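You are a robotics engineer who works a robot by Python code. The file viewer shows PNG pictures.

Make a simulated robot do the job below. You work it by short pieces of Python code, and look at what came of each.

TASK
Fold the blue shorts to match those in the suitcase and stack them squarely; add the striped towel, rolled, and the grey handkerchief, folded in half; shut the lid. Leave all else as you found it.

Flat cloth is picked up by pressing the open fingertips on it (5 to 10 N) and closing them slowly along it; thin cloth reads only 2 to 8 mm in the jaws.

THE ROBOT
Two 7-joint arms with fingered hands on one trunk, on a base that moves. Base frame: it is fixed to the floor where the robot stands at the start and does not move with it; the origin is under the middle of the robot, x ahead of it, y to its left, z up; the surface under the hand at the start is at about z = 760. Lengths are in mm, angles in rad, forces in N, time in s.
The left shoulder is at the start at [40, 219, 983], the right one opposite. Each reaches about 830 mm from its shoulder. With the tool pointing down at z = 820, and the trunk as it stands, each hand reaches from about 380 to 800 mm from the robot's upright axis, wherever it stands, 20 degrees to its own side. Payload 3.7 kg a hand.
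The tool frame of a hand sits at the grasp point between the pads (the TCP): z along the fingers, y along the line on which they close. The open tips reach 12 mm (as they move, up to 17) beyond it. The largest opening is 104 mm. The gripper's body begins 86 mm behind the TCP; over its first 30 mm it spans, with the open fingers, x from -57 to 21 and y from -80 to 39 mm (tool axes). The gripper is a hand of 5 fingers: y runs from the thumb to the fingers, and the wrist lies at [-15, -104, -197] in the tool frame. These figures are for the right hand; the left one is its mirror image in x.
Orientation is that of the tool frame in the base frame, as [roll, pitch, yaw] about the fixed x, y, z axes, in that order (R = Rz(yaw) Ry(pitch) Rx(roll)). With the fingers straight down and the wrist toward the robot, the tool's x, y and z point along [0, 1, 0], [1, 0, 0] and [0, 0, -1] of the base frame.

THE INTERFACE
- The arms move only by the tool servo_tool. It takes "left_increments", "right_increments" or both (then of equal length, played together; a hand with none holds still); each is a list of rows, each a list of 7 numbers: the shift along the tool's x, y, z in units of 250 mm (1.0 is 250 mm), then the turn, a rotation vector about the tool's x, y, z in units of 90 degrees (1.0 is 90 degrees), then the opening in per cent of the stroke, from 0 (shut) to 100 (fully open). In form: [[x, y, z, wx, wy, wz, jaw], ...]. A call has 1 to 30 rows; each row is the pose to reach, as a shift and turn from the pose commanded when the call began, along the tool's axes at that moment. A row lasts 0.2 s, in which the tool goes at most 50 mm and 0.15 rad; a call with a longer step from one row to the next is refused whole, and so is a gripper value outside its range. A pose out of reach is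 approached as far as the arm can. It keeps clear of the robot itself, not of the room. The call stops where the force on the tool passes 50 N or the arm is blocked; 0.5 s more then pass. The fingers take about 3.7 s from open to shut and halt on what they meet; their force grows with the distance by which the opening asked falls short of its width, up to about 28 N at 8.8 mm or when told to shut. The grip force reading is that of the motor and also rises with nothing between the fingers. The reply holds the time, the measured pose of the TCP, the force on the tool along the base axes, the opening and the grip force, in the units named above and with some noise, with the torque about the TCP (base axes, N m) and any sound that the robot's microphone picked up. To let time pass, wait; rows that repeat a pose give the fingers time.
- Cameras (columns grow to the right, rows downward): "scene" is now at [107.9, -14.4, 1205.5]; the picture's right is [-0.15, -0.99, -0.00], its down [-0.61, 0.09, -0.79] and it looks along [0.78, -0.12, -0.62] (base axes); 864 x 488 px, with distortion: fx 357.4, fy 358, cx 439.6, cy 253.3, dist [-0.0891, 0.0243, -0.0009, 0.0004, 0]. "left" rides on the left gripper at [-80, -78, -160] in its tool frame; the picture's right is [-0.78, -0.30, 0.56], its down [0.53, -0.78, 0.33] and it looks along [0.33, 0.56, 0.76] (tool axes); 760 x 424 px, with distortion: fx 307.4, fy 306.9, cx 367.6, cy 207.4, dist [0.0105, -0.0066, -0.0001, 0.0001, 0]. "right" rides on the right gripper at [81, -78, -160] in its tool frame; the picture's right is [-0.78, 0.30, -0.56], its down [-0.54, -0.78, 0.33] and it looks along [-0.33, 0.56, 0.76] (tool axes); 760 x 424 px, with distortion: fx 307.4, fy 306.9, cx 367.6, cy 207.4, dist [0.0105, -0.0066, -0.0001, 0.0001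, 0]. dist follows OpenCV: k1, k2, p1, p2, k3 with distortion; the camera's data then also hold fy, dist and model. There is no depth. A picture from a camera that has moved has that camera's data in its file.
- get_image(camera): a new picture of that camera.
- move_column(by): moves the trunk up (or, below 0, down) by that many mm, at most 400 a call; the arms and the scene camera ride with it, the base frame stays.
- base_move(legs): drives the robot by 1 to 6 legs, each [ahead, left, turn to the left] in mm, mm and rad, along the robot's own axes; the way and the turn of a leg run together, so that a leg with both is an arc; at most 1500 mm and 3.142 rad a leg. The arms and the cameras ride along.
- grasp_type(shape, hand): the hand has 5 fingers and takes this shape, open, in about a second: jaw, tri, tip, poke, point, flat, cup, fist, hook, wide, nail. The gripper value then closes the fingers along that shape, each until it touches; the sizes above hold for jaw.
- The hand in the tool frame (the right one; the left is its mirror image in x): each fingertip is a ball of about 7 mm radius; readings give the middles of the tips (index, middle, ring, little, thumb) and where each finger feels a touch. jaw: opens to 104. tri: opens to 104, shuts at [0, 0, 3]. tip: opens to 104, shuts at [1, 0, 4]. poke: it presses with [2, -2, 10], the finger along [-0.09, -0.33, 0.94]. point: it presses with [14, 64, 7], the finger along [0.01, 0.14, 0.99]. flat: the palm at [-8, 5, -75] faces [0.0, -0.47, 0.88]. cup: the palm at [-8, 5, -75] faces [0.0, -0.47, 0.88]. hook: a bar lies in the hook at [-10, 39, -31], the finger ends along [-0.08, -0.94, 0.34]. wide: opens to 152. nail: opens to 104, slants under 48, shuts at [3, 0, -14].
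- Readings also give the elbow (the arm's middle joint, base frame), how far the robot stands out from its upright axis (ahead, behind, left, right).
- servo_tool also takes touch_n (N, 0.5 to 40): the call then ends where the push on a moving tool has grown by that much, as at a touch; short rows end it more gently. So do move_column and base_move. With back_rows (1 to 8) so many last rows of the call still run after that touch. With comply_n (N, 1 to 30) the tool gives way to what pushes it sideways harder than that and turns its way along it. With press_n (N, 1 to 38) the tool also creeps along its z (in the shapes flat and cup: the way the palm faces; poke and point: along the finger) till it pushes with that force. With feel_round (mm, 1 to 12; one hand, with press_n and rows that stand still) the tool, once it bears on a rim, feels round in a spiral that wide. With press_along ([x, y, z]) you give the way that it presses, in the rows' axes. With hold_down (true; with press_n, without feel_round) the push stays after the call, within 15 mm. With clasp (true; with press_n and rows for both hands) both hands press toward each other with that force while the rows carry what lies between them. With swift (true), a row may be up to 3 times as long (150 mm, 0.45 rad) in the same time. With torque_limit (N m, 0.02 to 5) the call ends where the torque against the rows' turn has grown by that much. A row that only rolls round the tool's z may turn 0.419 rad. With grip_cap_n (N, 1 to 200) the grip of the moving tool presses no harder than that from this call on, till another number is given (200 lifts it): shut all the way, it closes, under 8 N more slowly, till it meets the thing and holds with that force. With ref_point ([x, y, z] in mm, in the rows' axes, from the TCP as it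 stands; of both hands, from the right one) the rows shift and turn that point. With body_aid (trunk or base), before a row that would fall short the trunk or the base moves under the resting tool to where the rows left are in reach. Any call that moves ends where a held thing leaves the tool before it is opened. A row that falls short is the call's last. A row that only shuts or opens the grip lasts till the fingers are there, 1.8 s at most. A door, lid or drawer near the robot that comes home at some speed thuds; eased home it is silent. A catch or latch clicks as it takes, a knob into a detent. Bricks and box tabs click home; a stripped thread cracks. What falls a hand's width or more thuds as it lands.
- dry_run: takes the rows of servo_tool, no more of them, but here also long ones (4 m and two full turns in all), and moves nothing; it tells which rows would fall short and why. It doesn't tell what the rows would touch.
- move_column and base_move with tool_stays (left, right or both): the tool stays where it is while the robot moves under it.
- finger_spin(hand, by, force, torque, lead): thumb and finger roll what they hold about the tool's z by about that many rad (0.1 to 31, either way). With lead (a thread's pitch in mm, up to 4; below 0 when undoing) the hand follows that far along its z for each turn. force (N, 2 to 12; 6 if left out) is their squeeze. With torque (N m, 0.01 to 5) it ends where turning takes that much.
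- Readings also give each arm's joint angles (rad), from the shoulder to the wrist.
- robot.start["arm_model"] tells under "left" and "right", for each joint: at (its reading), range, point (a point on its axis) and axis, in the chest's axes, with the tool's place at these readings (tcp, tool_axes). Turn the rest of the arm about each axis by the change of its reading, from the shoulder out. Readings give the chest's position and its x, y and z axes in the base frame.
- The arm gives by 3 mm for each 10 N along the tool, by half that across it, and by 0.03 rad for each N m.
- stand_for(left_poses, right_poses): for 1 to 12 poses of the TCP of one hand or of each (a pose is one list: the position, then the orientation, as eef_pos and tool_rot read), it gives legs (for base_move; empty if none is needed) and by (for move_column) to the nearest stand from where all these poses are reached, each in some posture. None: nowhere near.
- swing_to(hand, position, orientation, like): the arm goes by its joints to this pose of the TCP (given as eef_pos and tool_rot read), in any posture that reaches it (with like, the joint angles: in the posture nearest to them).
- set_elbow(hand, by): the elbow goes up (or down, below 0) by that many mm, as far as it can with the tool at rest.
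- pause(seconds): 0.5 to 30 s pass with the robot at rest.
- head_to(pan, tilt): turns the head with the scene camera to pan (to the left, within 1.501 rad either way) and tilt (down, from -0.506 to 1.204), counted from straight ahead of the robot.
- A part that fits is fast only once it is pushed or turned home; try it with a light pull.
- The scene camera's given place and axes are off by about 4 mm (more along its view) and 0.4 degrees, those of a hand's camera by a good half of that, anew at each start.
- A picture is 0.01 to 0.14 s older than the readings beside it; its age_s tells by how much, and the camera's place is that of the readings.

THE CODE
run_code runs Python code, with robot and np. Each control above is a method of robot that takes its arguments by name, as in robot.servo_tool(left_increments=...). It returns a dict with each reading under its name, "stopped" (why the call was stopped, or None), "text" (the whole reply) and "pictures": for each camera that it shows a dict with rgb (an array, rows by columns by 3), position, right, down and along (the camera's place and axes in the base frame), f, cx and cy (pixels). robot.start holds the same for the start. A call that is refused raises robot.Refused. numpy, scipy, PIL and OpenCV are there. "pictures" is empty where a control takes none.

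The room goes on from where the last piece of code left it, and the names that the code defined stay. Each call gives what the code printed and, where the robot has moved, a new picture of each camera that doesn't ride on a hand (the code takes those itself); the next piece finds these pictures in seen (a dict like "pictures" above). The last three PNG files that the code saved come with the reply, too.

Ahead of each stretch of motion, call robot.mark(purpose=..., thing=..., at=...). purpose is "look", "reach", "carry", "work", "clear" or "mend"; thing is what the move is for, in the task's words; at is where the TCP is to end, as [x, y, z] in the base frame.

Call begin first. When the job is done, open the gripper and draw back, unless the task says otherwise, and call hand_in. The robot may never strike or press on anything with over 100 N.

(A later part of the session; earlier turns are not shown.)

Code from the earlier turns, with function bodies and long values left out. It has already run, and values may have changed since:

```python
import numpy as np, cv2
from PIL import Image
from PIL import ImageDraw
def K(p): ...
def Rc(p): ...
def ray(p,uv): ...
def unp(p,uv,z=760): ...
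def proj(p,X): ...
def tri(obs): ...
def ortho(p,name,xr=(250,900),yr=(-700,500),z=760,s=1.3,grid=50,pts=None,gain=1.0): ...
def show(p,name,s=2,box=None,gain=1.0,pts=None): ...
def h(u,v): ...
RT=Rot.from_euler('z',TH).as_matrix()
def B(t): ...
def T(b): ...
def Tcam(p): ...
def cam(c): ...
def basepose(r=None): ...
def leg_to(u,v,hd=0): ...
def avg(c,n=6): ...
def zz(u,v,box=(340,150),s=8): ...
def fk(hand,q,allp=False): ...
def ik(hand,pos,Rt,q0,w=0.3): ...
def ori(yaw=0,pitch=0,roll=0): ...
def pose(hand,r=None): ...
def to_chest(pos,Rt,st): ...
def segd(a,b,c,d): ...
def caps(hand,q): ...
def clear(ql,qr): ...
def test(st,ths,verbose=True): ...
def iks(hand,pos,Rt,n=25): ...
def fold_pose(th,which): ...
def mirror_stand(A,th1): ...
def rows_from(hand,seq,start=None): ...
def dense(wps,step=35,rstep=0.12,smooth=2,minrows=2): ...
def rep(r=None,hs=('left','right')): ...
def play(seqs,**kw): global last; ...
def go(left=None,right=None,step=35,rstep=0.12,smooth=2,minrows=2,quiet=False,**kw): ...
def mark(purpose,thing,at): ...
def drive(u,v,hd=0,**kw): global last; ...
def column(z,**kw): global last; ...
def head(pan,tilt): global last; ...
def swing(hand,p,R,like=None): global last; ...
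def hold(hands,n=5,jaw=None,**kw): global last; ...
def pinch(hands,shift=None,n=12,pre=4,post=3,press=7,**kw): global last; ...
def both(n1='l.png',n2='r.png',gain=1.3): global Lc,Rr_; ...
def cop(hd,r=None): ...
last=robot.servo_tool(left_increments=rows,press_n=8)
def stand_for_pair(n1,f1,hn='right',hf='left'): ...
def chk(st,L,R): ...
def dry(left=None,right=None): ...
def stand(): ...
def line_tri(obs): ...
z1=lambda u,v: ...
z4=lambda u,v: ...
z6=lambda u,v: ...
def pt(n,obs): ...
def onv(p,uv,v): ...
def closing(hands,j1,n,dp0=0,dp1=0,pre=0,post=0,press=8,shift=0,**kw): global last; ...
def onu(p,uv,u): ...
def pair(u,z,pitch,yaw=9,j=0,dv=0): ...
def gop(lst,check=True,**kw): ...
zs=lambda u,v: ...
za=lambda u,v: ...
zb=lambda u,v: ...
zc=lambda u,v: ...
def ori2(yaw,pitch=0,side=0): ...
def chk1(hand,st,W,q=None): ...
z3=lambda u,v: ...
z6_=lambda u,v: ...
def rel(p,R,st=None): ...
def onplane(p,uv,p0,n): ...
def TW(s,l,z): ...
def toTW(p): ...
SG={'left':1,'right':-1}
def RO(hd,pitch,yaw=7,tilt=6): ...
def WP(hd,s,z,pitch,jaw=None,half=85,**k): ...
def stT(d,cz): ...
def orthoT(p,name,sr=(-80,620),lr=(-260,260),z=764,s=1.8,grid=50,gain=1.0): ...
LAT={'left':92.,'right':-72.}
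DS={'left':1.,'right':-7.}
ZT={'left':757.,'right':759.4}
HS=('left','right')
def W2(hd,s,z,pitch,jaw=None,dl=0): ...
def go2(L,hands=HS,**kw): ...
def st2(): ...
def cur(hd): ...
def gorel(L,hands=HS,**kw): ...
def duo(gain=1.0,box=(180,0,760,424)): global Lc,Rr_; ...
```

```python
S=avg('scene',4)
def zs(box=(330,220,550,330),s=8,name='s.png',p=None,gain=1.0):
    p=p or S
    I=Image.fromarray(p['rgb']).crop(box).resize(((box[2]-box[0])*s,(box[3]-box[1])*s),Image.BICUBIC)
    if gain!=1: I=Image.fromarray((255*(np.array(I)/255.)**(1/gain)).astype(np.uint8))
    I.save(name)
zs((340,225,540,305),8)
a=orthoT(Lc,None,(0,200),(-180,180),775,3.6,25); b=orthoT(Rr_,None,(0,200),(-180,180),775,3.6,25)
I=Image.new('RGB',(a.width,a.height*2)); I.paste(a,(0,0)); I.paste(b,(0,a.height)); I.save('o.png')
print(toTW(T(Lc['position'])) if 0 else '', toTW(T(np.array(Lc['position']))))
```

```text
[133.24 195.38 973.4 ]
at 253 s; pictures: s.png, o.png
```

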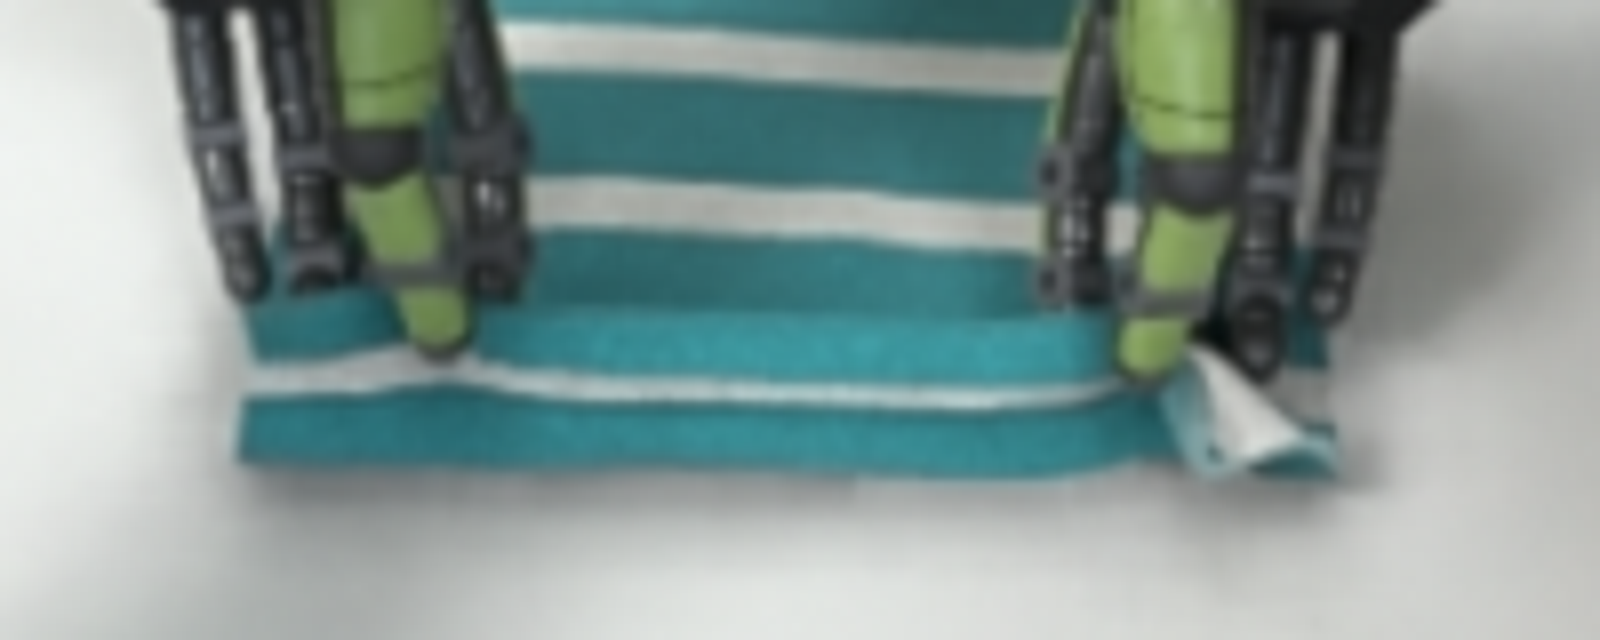

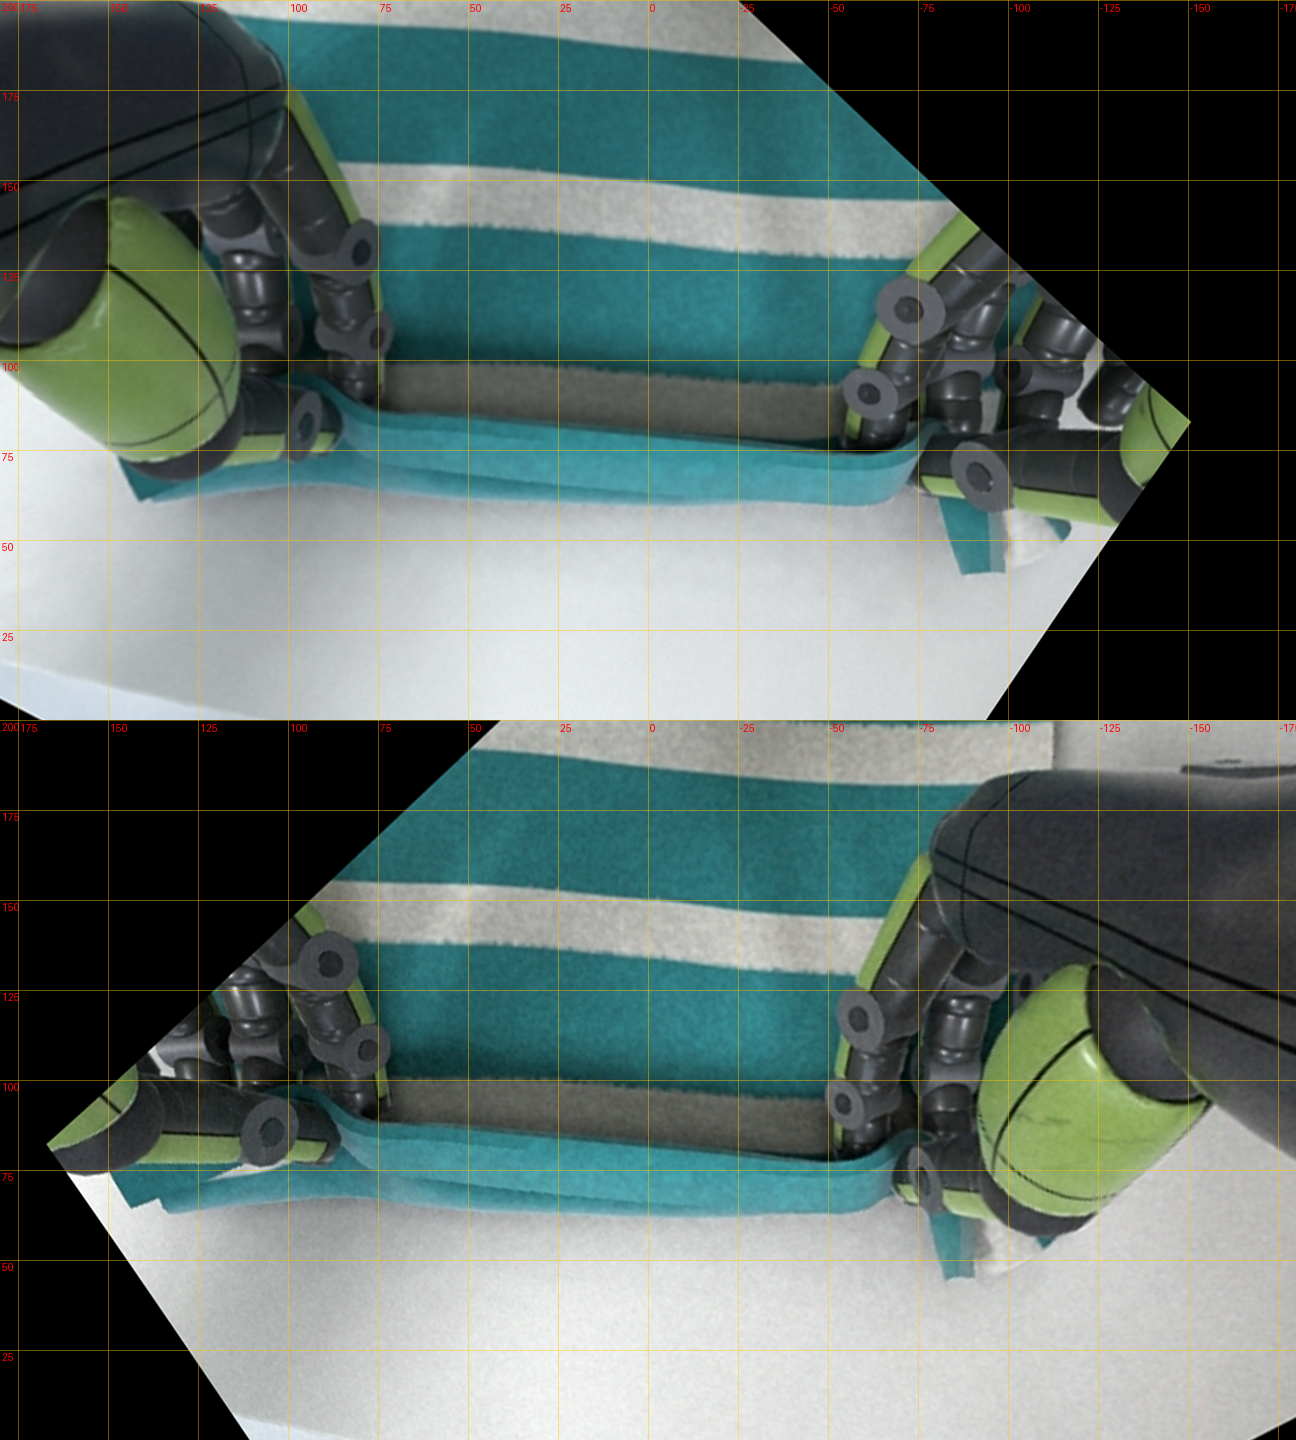

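```python
mark('work','striped towel',W2('right',114,25,-22)[0])
go2([(100,31,-30,0,3),(114,25,-22,0,3)],step=10,rstep=0.08,smooth=1)
duo(); import shutil; shutil.copy('d.png','d0.png')
go2([(122,25,-8,20,3),(126,34,0,36,3),(112,52,10,42,2)],hands=('right',),step=6,rstep=0.07,smooth=1)
duo(); S=avg('scene',3); zs((340,205,540,305),8)
```

```text
left tcp [113.3  94.5  24.1] thumb [110.2  88.6  24.4] idx [121.3  78.5  18.3] mid [119.  104.6  18.8] F [ 0.4 -0.8  0.5] w  {'grip_width': 2.7}
right tcp [113.2 -75.1  25.5] thumb [110.9 -73.1  26.3] idx [117.2 -58.9  22.3] mid [123.3 -84.2  15.4] F [0.  1.1 0.2] w  {'grip_width': 3.8}
left tcp [113.3  94.4  24.4] thumb [110.2  88.5  24.7] idx [121.3  78.4  18.6] mid [119.  104.5  19.1] F [ 0.2 -0.   0.6] w  {'grip_width': 2.7}
right tcp [111.9 -74.   51.9] thumb [ 83.4 -77.3  43.9] idx [139.8 -64.4  54.1] mid [142.3 -80.9  52.3] F [ 0.   0.2 -0.4] w  {'grip_width': 42.9}
at 258 s; pictures: scene, d0.png, d.png, s.png
```

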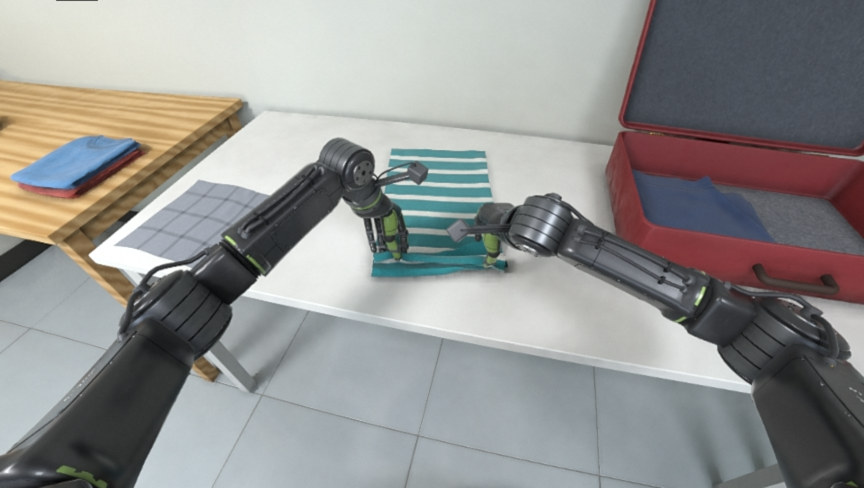

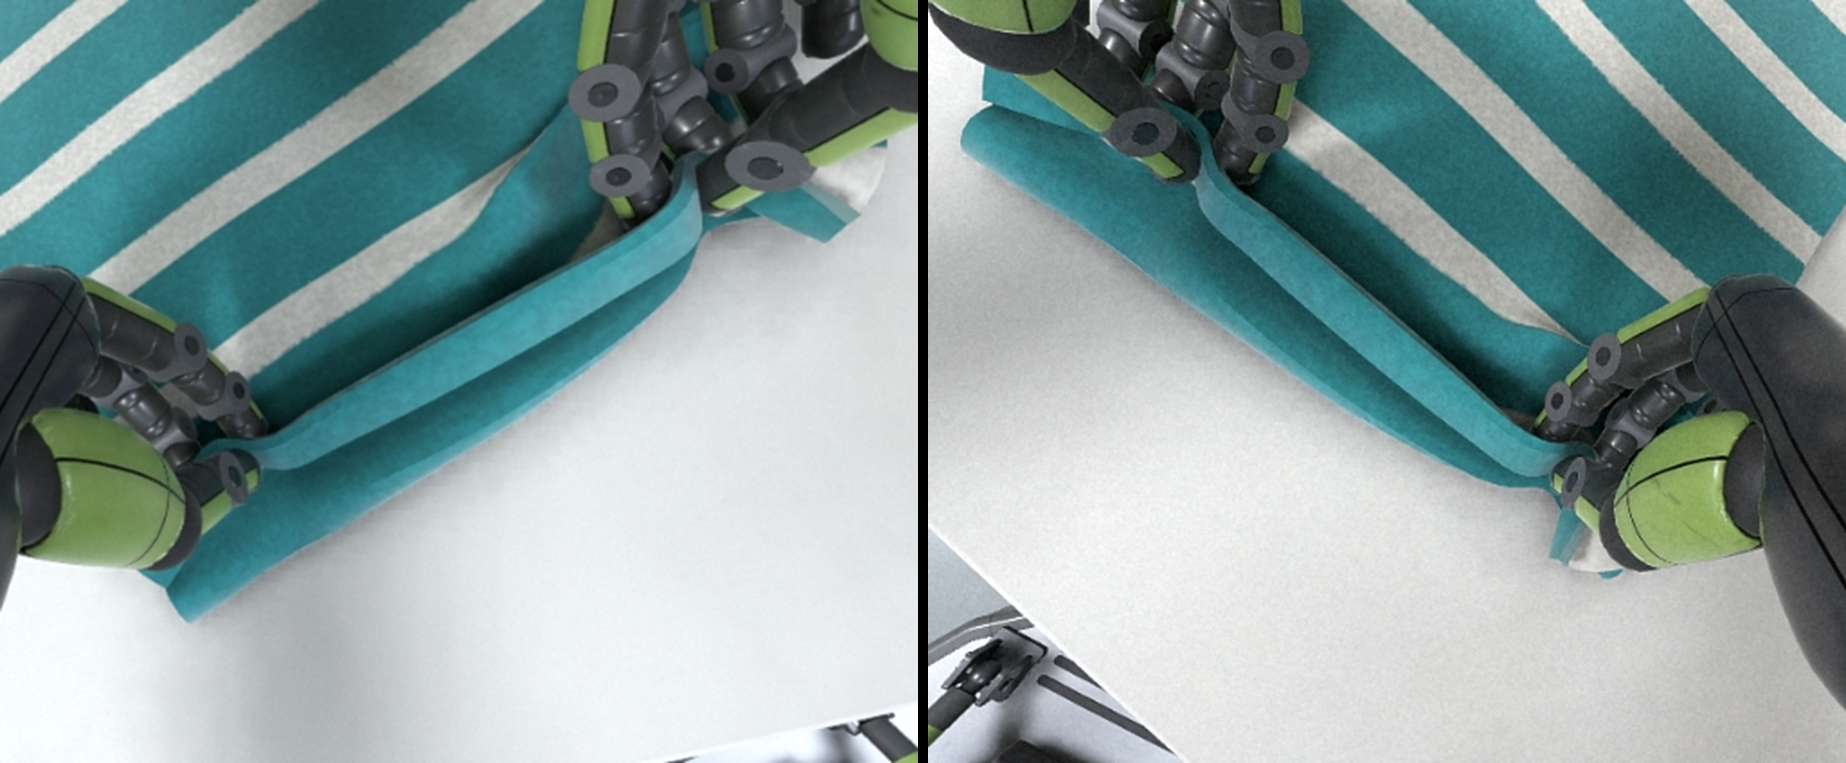

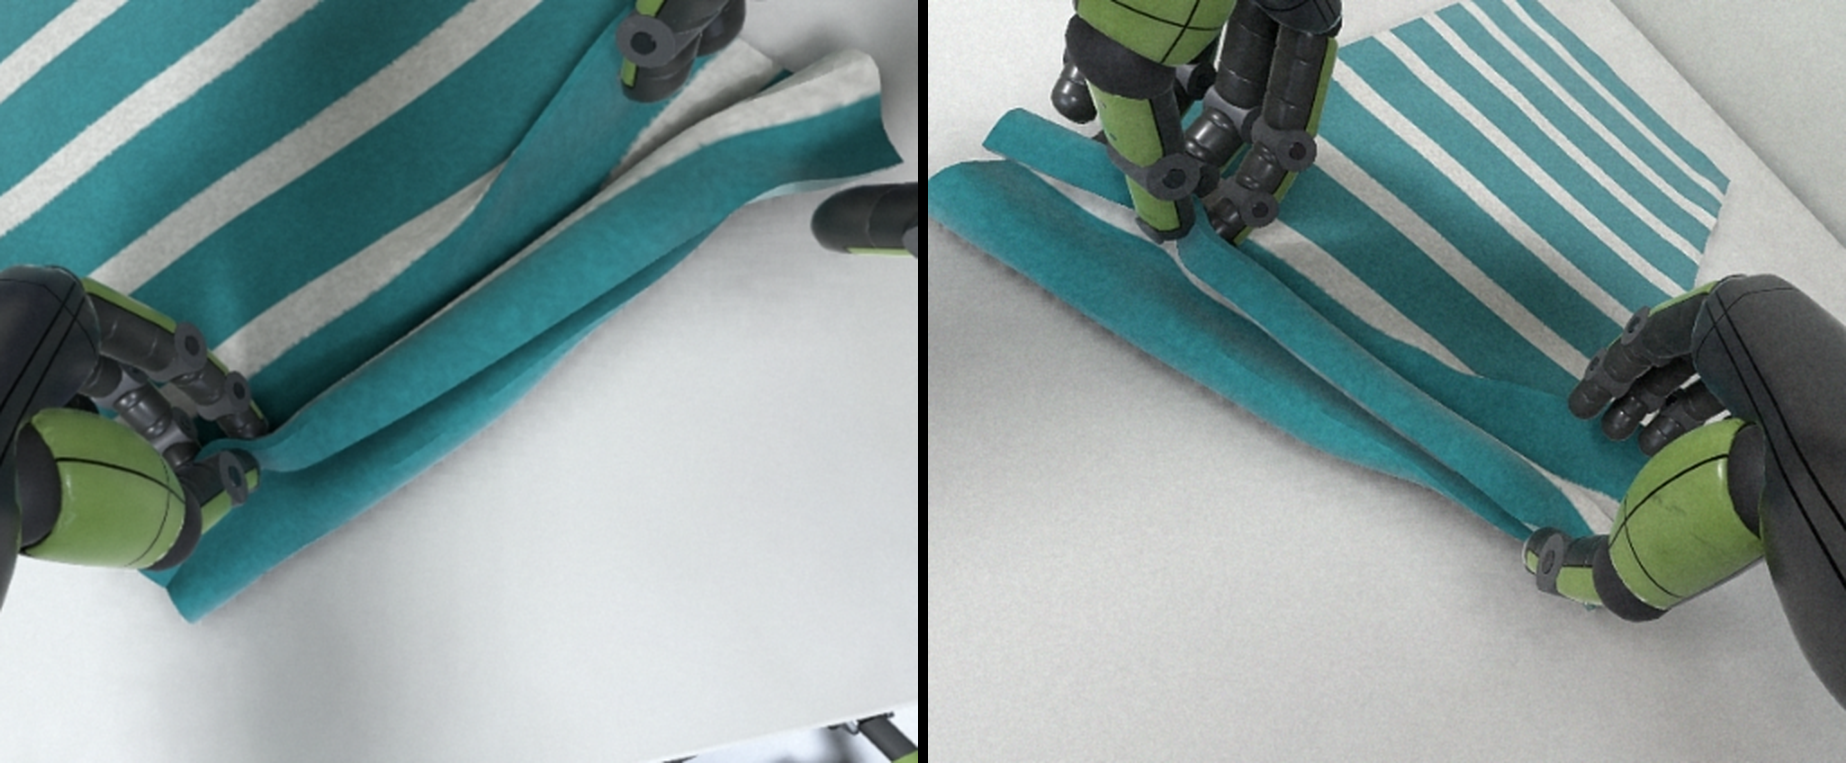

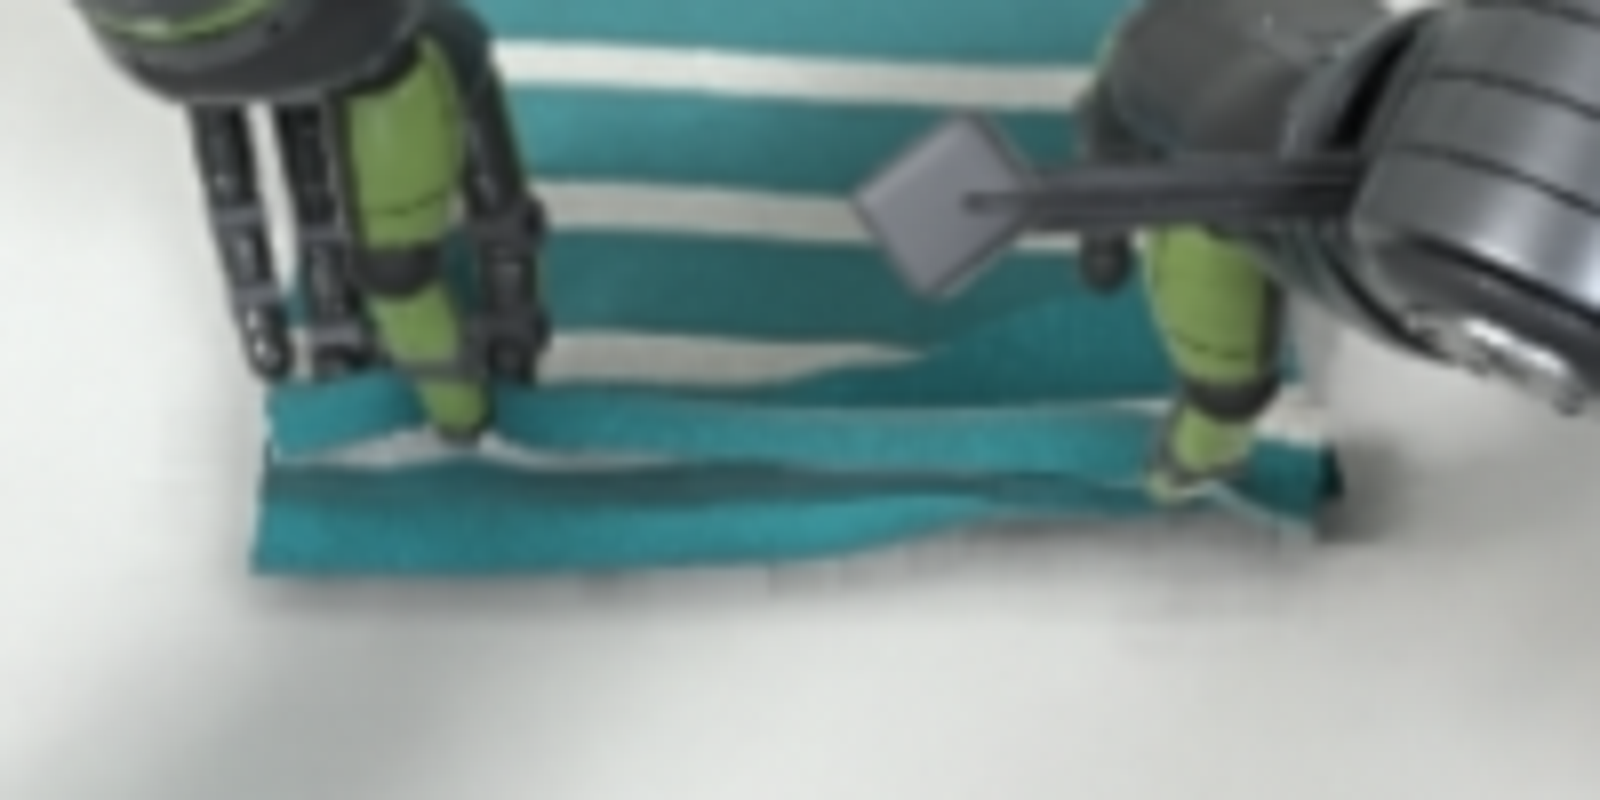

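```python
def o2(sr=(40,220),z=780,s=3.8):
    a=orthoT(Lc,None,sr,(-170,190),z,s,20); b=orthoT(Rr_,None,sr,(-170,190),z,s,20)
    I=Image.new('RGB',(a.width,a.height*2)); I.paste(a,(0,0)); I.paste(b,(0,a.height)); I.save('o.png')
    print('cams',toTW(Lc['position']),toTW(Rr_['position']),toTW(S['position']))
o2()
```

```text
cams [ 97.83  40.53 968.  ] [ -9.28 -21.09 960.9 ] [-363.42    2.37 1288.2 ]
at 258 s; pictures: o.png
```

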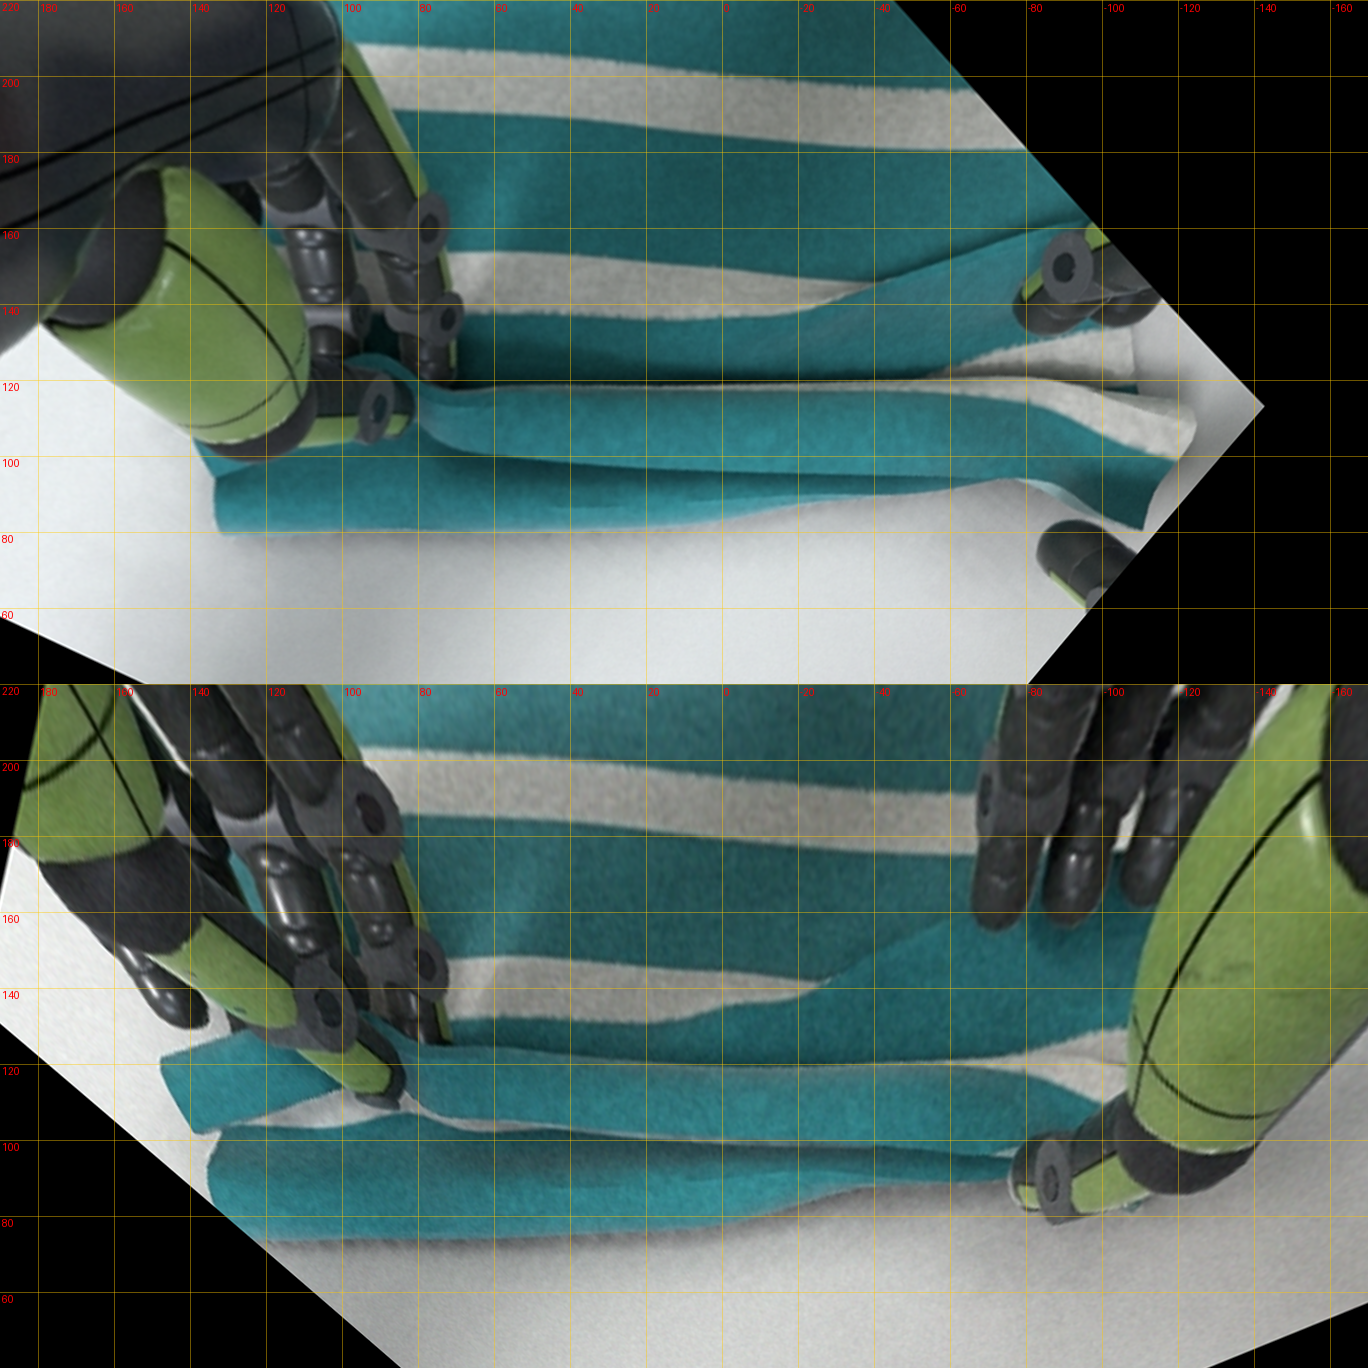

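```python
def TF(t,f,jaw=None):
    t=np.array(t,float);f=np.array(f,float);d=f-t;p=np.arctan2(d[1],d[0]);m=(t+f)/2-3.5*np.array([np.sin(p),-np.cos(p)])
    return (m[0],m[1],np.degrees(p),max(0,(np.linalg.norm(d)-15.8)/1.04) if jaw is None else jaw)
def goLR(L,R,**kw):
    r=go(left=[W2('left',*x) for x in L],right=[W2('right',*x) for x in R],quiet=True,**kw); st2(); return r
mark('reach','striped towel',W2('left',88,20,25)[0])
goLR([(117,30,-12,14,2),(121,42,2,34,2),(104,58,22,45,1),TF((66,34),(120,65)),TF((66,12),(120,43))],
     [(112,52,12,42,2),(112,53,18,43,1),(112,54,24,44,1),TF((85,34),(139,65)),TF((85,12),(139,43))],step=10,rstep=0.09,smooth=1)
duo()
```

```text
left tcp [91.7 92.3 30.3] thumb [66.7 95.6 12.3] idx [118.3  82.2  41.8] mid [121.3  98.   40.6] F [-0.1  0.4  0.3] w  {'grip_width': 45.4}
right tcp [110.2 -71.4  31. ] thumb [ 85.9 -74.9  12.5] idx [136.3 -61.8  41.8] mid [138.9 -78.6  42.8] F [0.1 0.5 0.4] w  {'grip_width': 45.9}
at 261 s; pictures: scene, d.png
```

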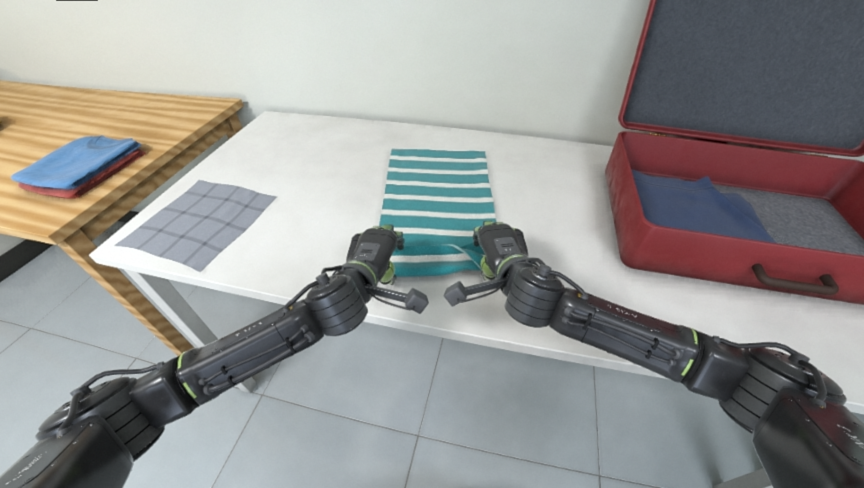

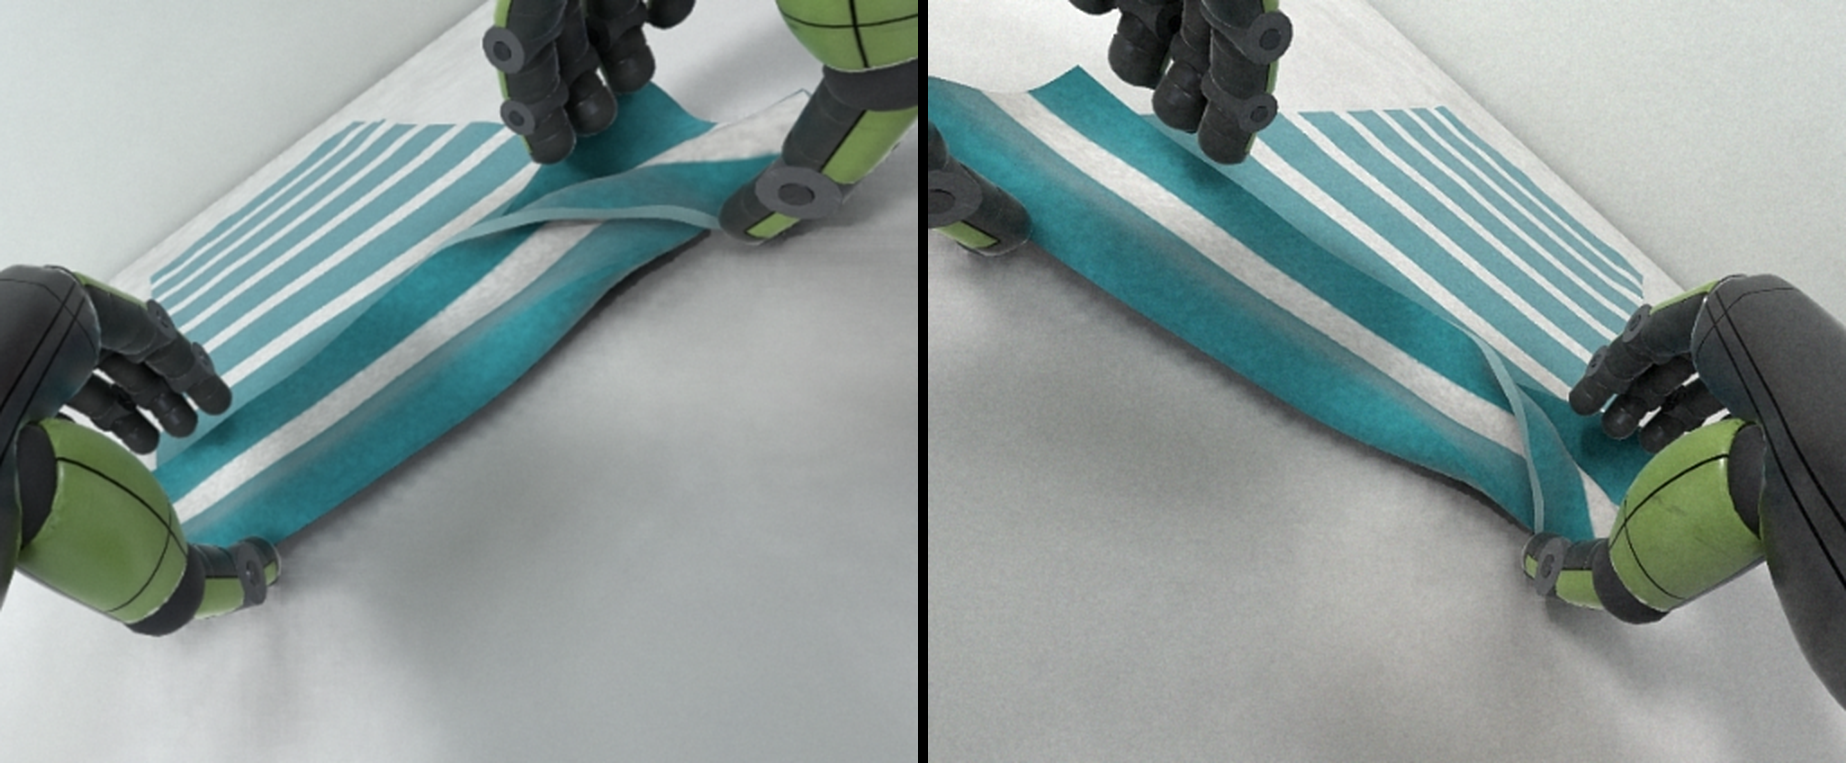

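```python
S=avg('scene',4); Lc=avg('left',2); Rr_=avg('right',2)
def ray(p,uv):
    a=toTW(unp(p,uv,700)); b=toTW(unp(p,uv,900)); return a,b
def epi(p,uv,q,zs=range(760,821,10)):
    P=np.array([unp(p,uv,z) for z in zs]); return P,proj(q,P)
def dl(u,v): return (250+u/1.8,v/1.8)
def dr(u,v): return ((u-928)/1.8,v/1.8)
I=Image.fromarray(Rr_['rgb']).crop((200,120,460,340)).resize((1300,1100),Image.BICUBIC); d=ImageDraw.Draw(I)
for nm,uv,c in (('e1',dl(715,218),'red'),('e2',dl(600,211),'yellow'),('e3',dl(500,222),'blue'),('e4',dl(330,340),'magenta')):
    P,U=epi(Lc,uv,Rr_)
    for p_,u_ in zip(P,U):
        x,y=(u_[0]-200)*5,(u_[1]-120)*5; d.ellipse([x-3,y-3,x+3,y+3],fill=c); q=toTW(p_); d.text((x+5,y-5),'%d,%d,%d'%(q[0],q[1],q[2]-759),fill=c)
I.save('r.png'); zs((340,205,540,305),8)
```

```text
Traceback (most recent call last):
  File "code2", line 12, in unp
    d=ray(p,uv); o=np.array(p['position']); return o+d*(z-o[2])/d[2]
  File "code83", line 4, in ray
    a=toTW(unp(p,uv,700)); b=toTW(unp(p,uv,900)); return a,b
           ~~~^^^^^^^^^^
  File "code2", line 12, in unp
    d=ray(p,uv); o=np.array(p['position']); return o+d*(z-o[2])/d[2]
  File "code83", line 4, in ray
    a=toTW(unp(p,uv,700)); b=toTW(unp(p,uv,900)); return a,b
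           ~~~^^^^^^^^^^
RecursionError: maximum recursion depth exceeded
at 261 s; pictures: none, as the robot has not moved
```

```python
print({k:v for k,v in Lc.items() if k!='rgb'})
def ray(p,uv):
    K=np.array([[p['f'],0,p['cx']],[0,p.get('fy',p['f']),p['cy']],[0,0,1.]])
    x,y=cv2.undistortPoints(np.array([[uv]],float),K,np.array(p.get('dist',[0]*5),float))[0,0]
    d=np.array(p['right'])*x+np.array(p['down'])*y+np.array(p['along']); return d/np.linalg.norm(d)
print(proj(Lc,np.array([unp(Lc,(600,100),780)])),proj(S,np.array([unp(S,(700,400),780)])))
I=Image.fromarray(Rr_['rgb']).crop((200,120,460,340)).resize((1300,1100),Image.BICUBIC); d=ImageDraw.Draw(I)
for nm,uv,c in (('e1',dl(715,218),'red'),('e2',dl(600,211),'yellow'),('e3',dl(500,222),'blue'),('e4',dl(330,340),'magenta')):
    P,U=epi(Lc,uv,Rr_)
    for p_,u_ in zip(P,U):
        x,y=(u_[0]-200)*5,(u_[1]-120)*5; d.ellipse([x-3,y-3,x+3,y+3],fill=c); q=toTW(p_); d.text((x+5,y-5),'%d,%d,%d'%(q[0],q[1],q[2]-759),fill=c)
I.save('r.png'); zs((340,205,540,305),8)
```

```text
{'position': array([ 297.63, -114.62,  888.6 ]), 'right': array([ 0.08, -0.79, -0.6 ]), 'down': array([-0.54,  0.48, -0.7 ]), 'along': array([ 0.84,  0.38, -0.39]), 'f': 307.4, 'cx': 367.6, 'cy': 207.4, 'fy': 306.9, 'dist': array([ 0.01, -0.01, -0.  ,  0.  ,  0.  ]), 'model': 'radial', 'age_s': 0.026}
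[[600. 100.]] [[699.99 400.  ]]
at 261 s; pictures: r.png, s.png
```

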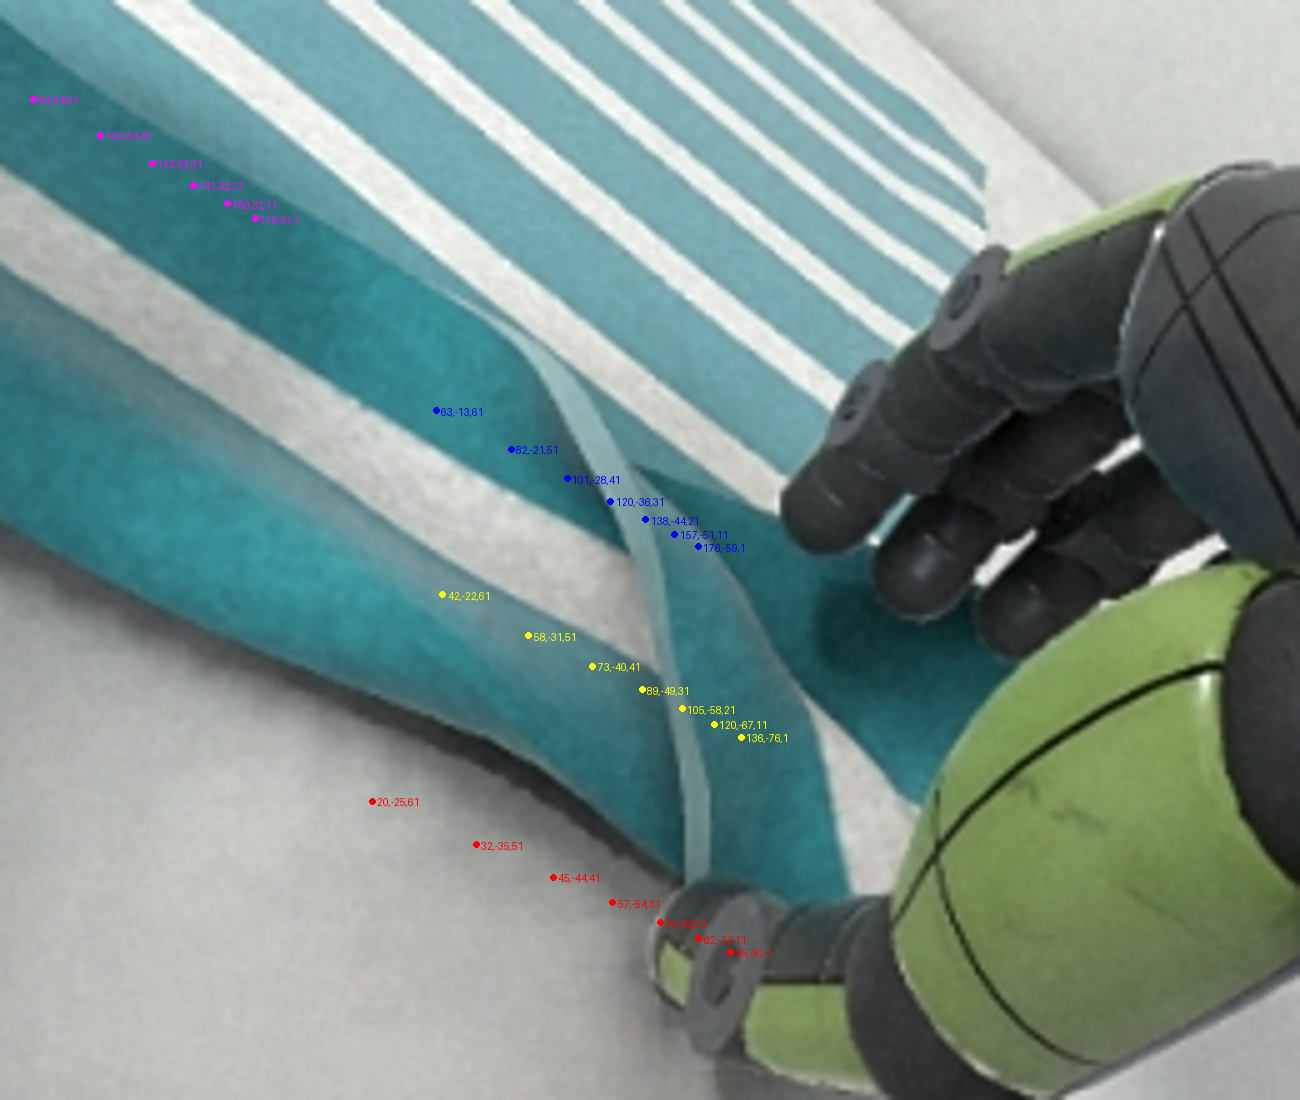

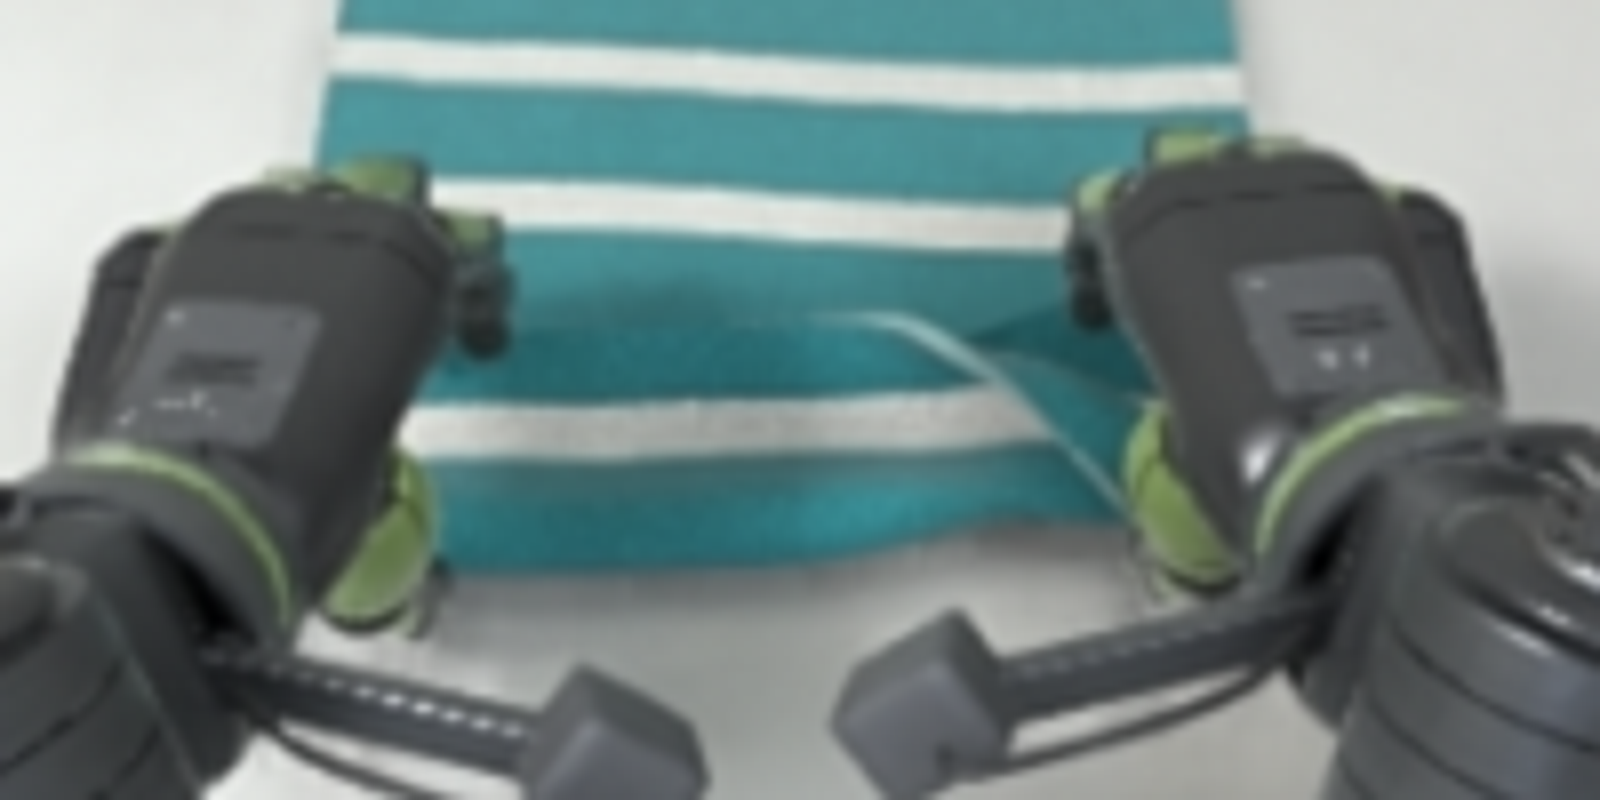

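```python
def TH(t,pitch,D,jaw=None):
    p=np.radians(pitch); return TF(t,(t[0]+D*np.cos(p),t[1]+D*np.sin(p)),jaw)
mark('mend','striped towel',W2('right',*TH((148,38),25,62)[:3])[0])
go2([TH((96,13),30,62),TH((102,28),30,62),TH((116,40),28,62),TH((135,42),25,62),TH((152,38),25,62)],hands=('right',),step=8,smooth=1)
duo(); S=avg('scene',2); zs((340,205,540,305),8)
```

```text
left tcp [91.8 92.5 30.5] thumb [66.7 95.9 12.5] idx [118.4  82.4  41.9] mid [121.4  98.2  40.8] F [-0.2  0.3  0.2] w  {'grip_width': 45.4}
right tcp [178.8 -72.   54.8] thumb [153.1 -75.7  38.3] idx [205.6 -62.3  63.5] mid [208.4 -79.1  64.2] F [-0.4  0.4 -0.1] w  {'grip_width': 45.9}
at 264 s; pictures: scene, d.png, s.png
```

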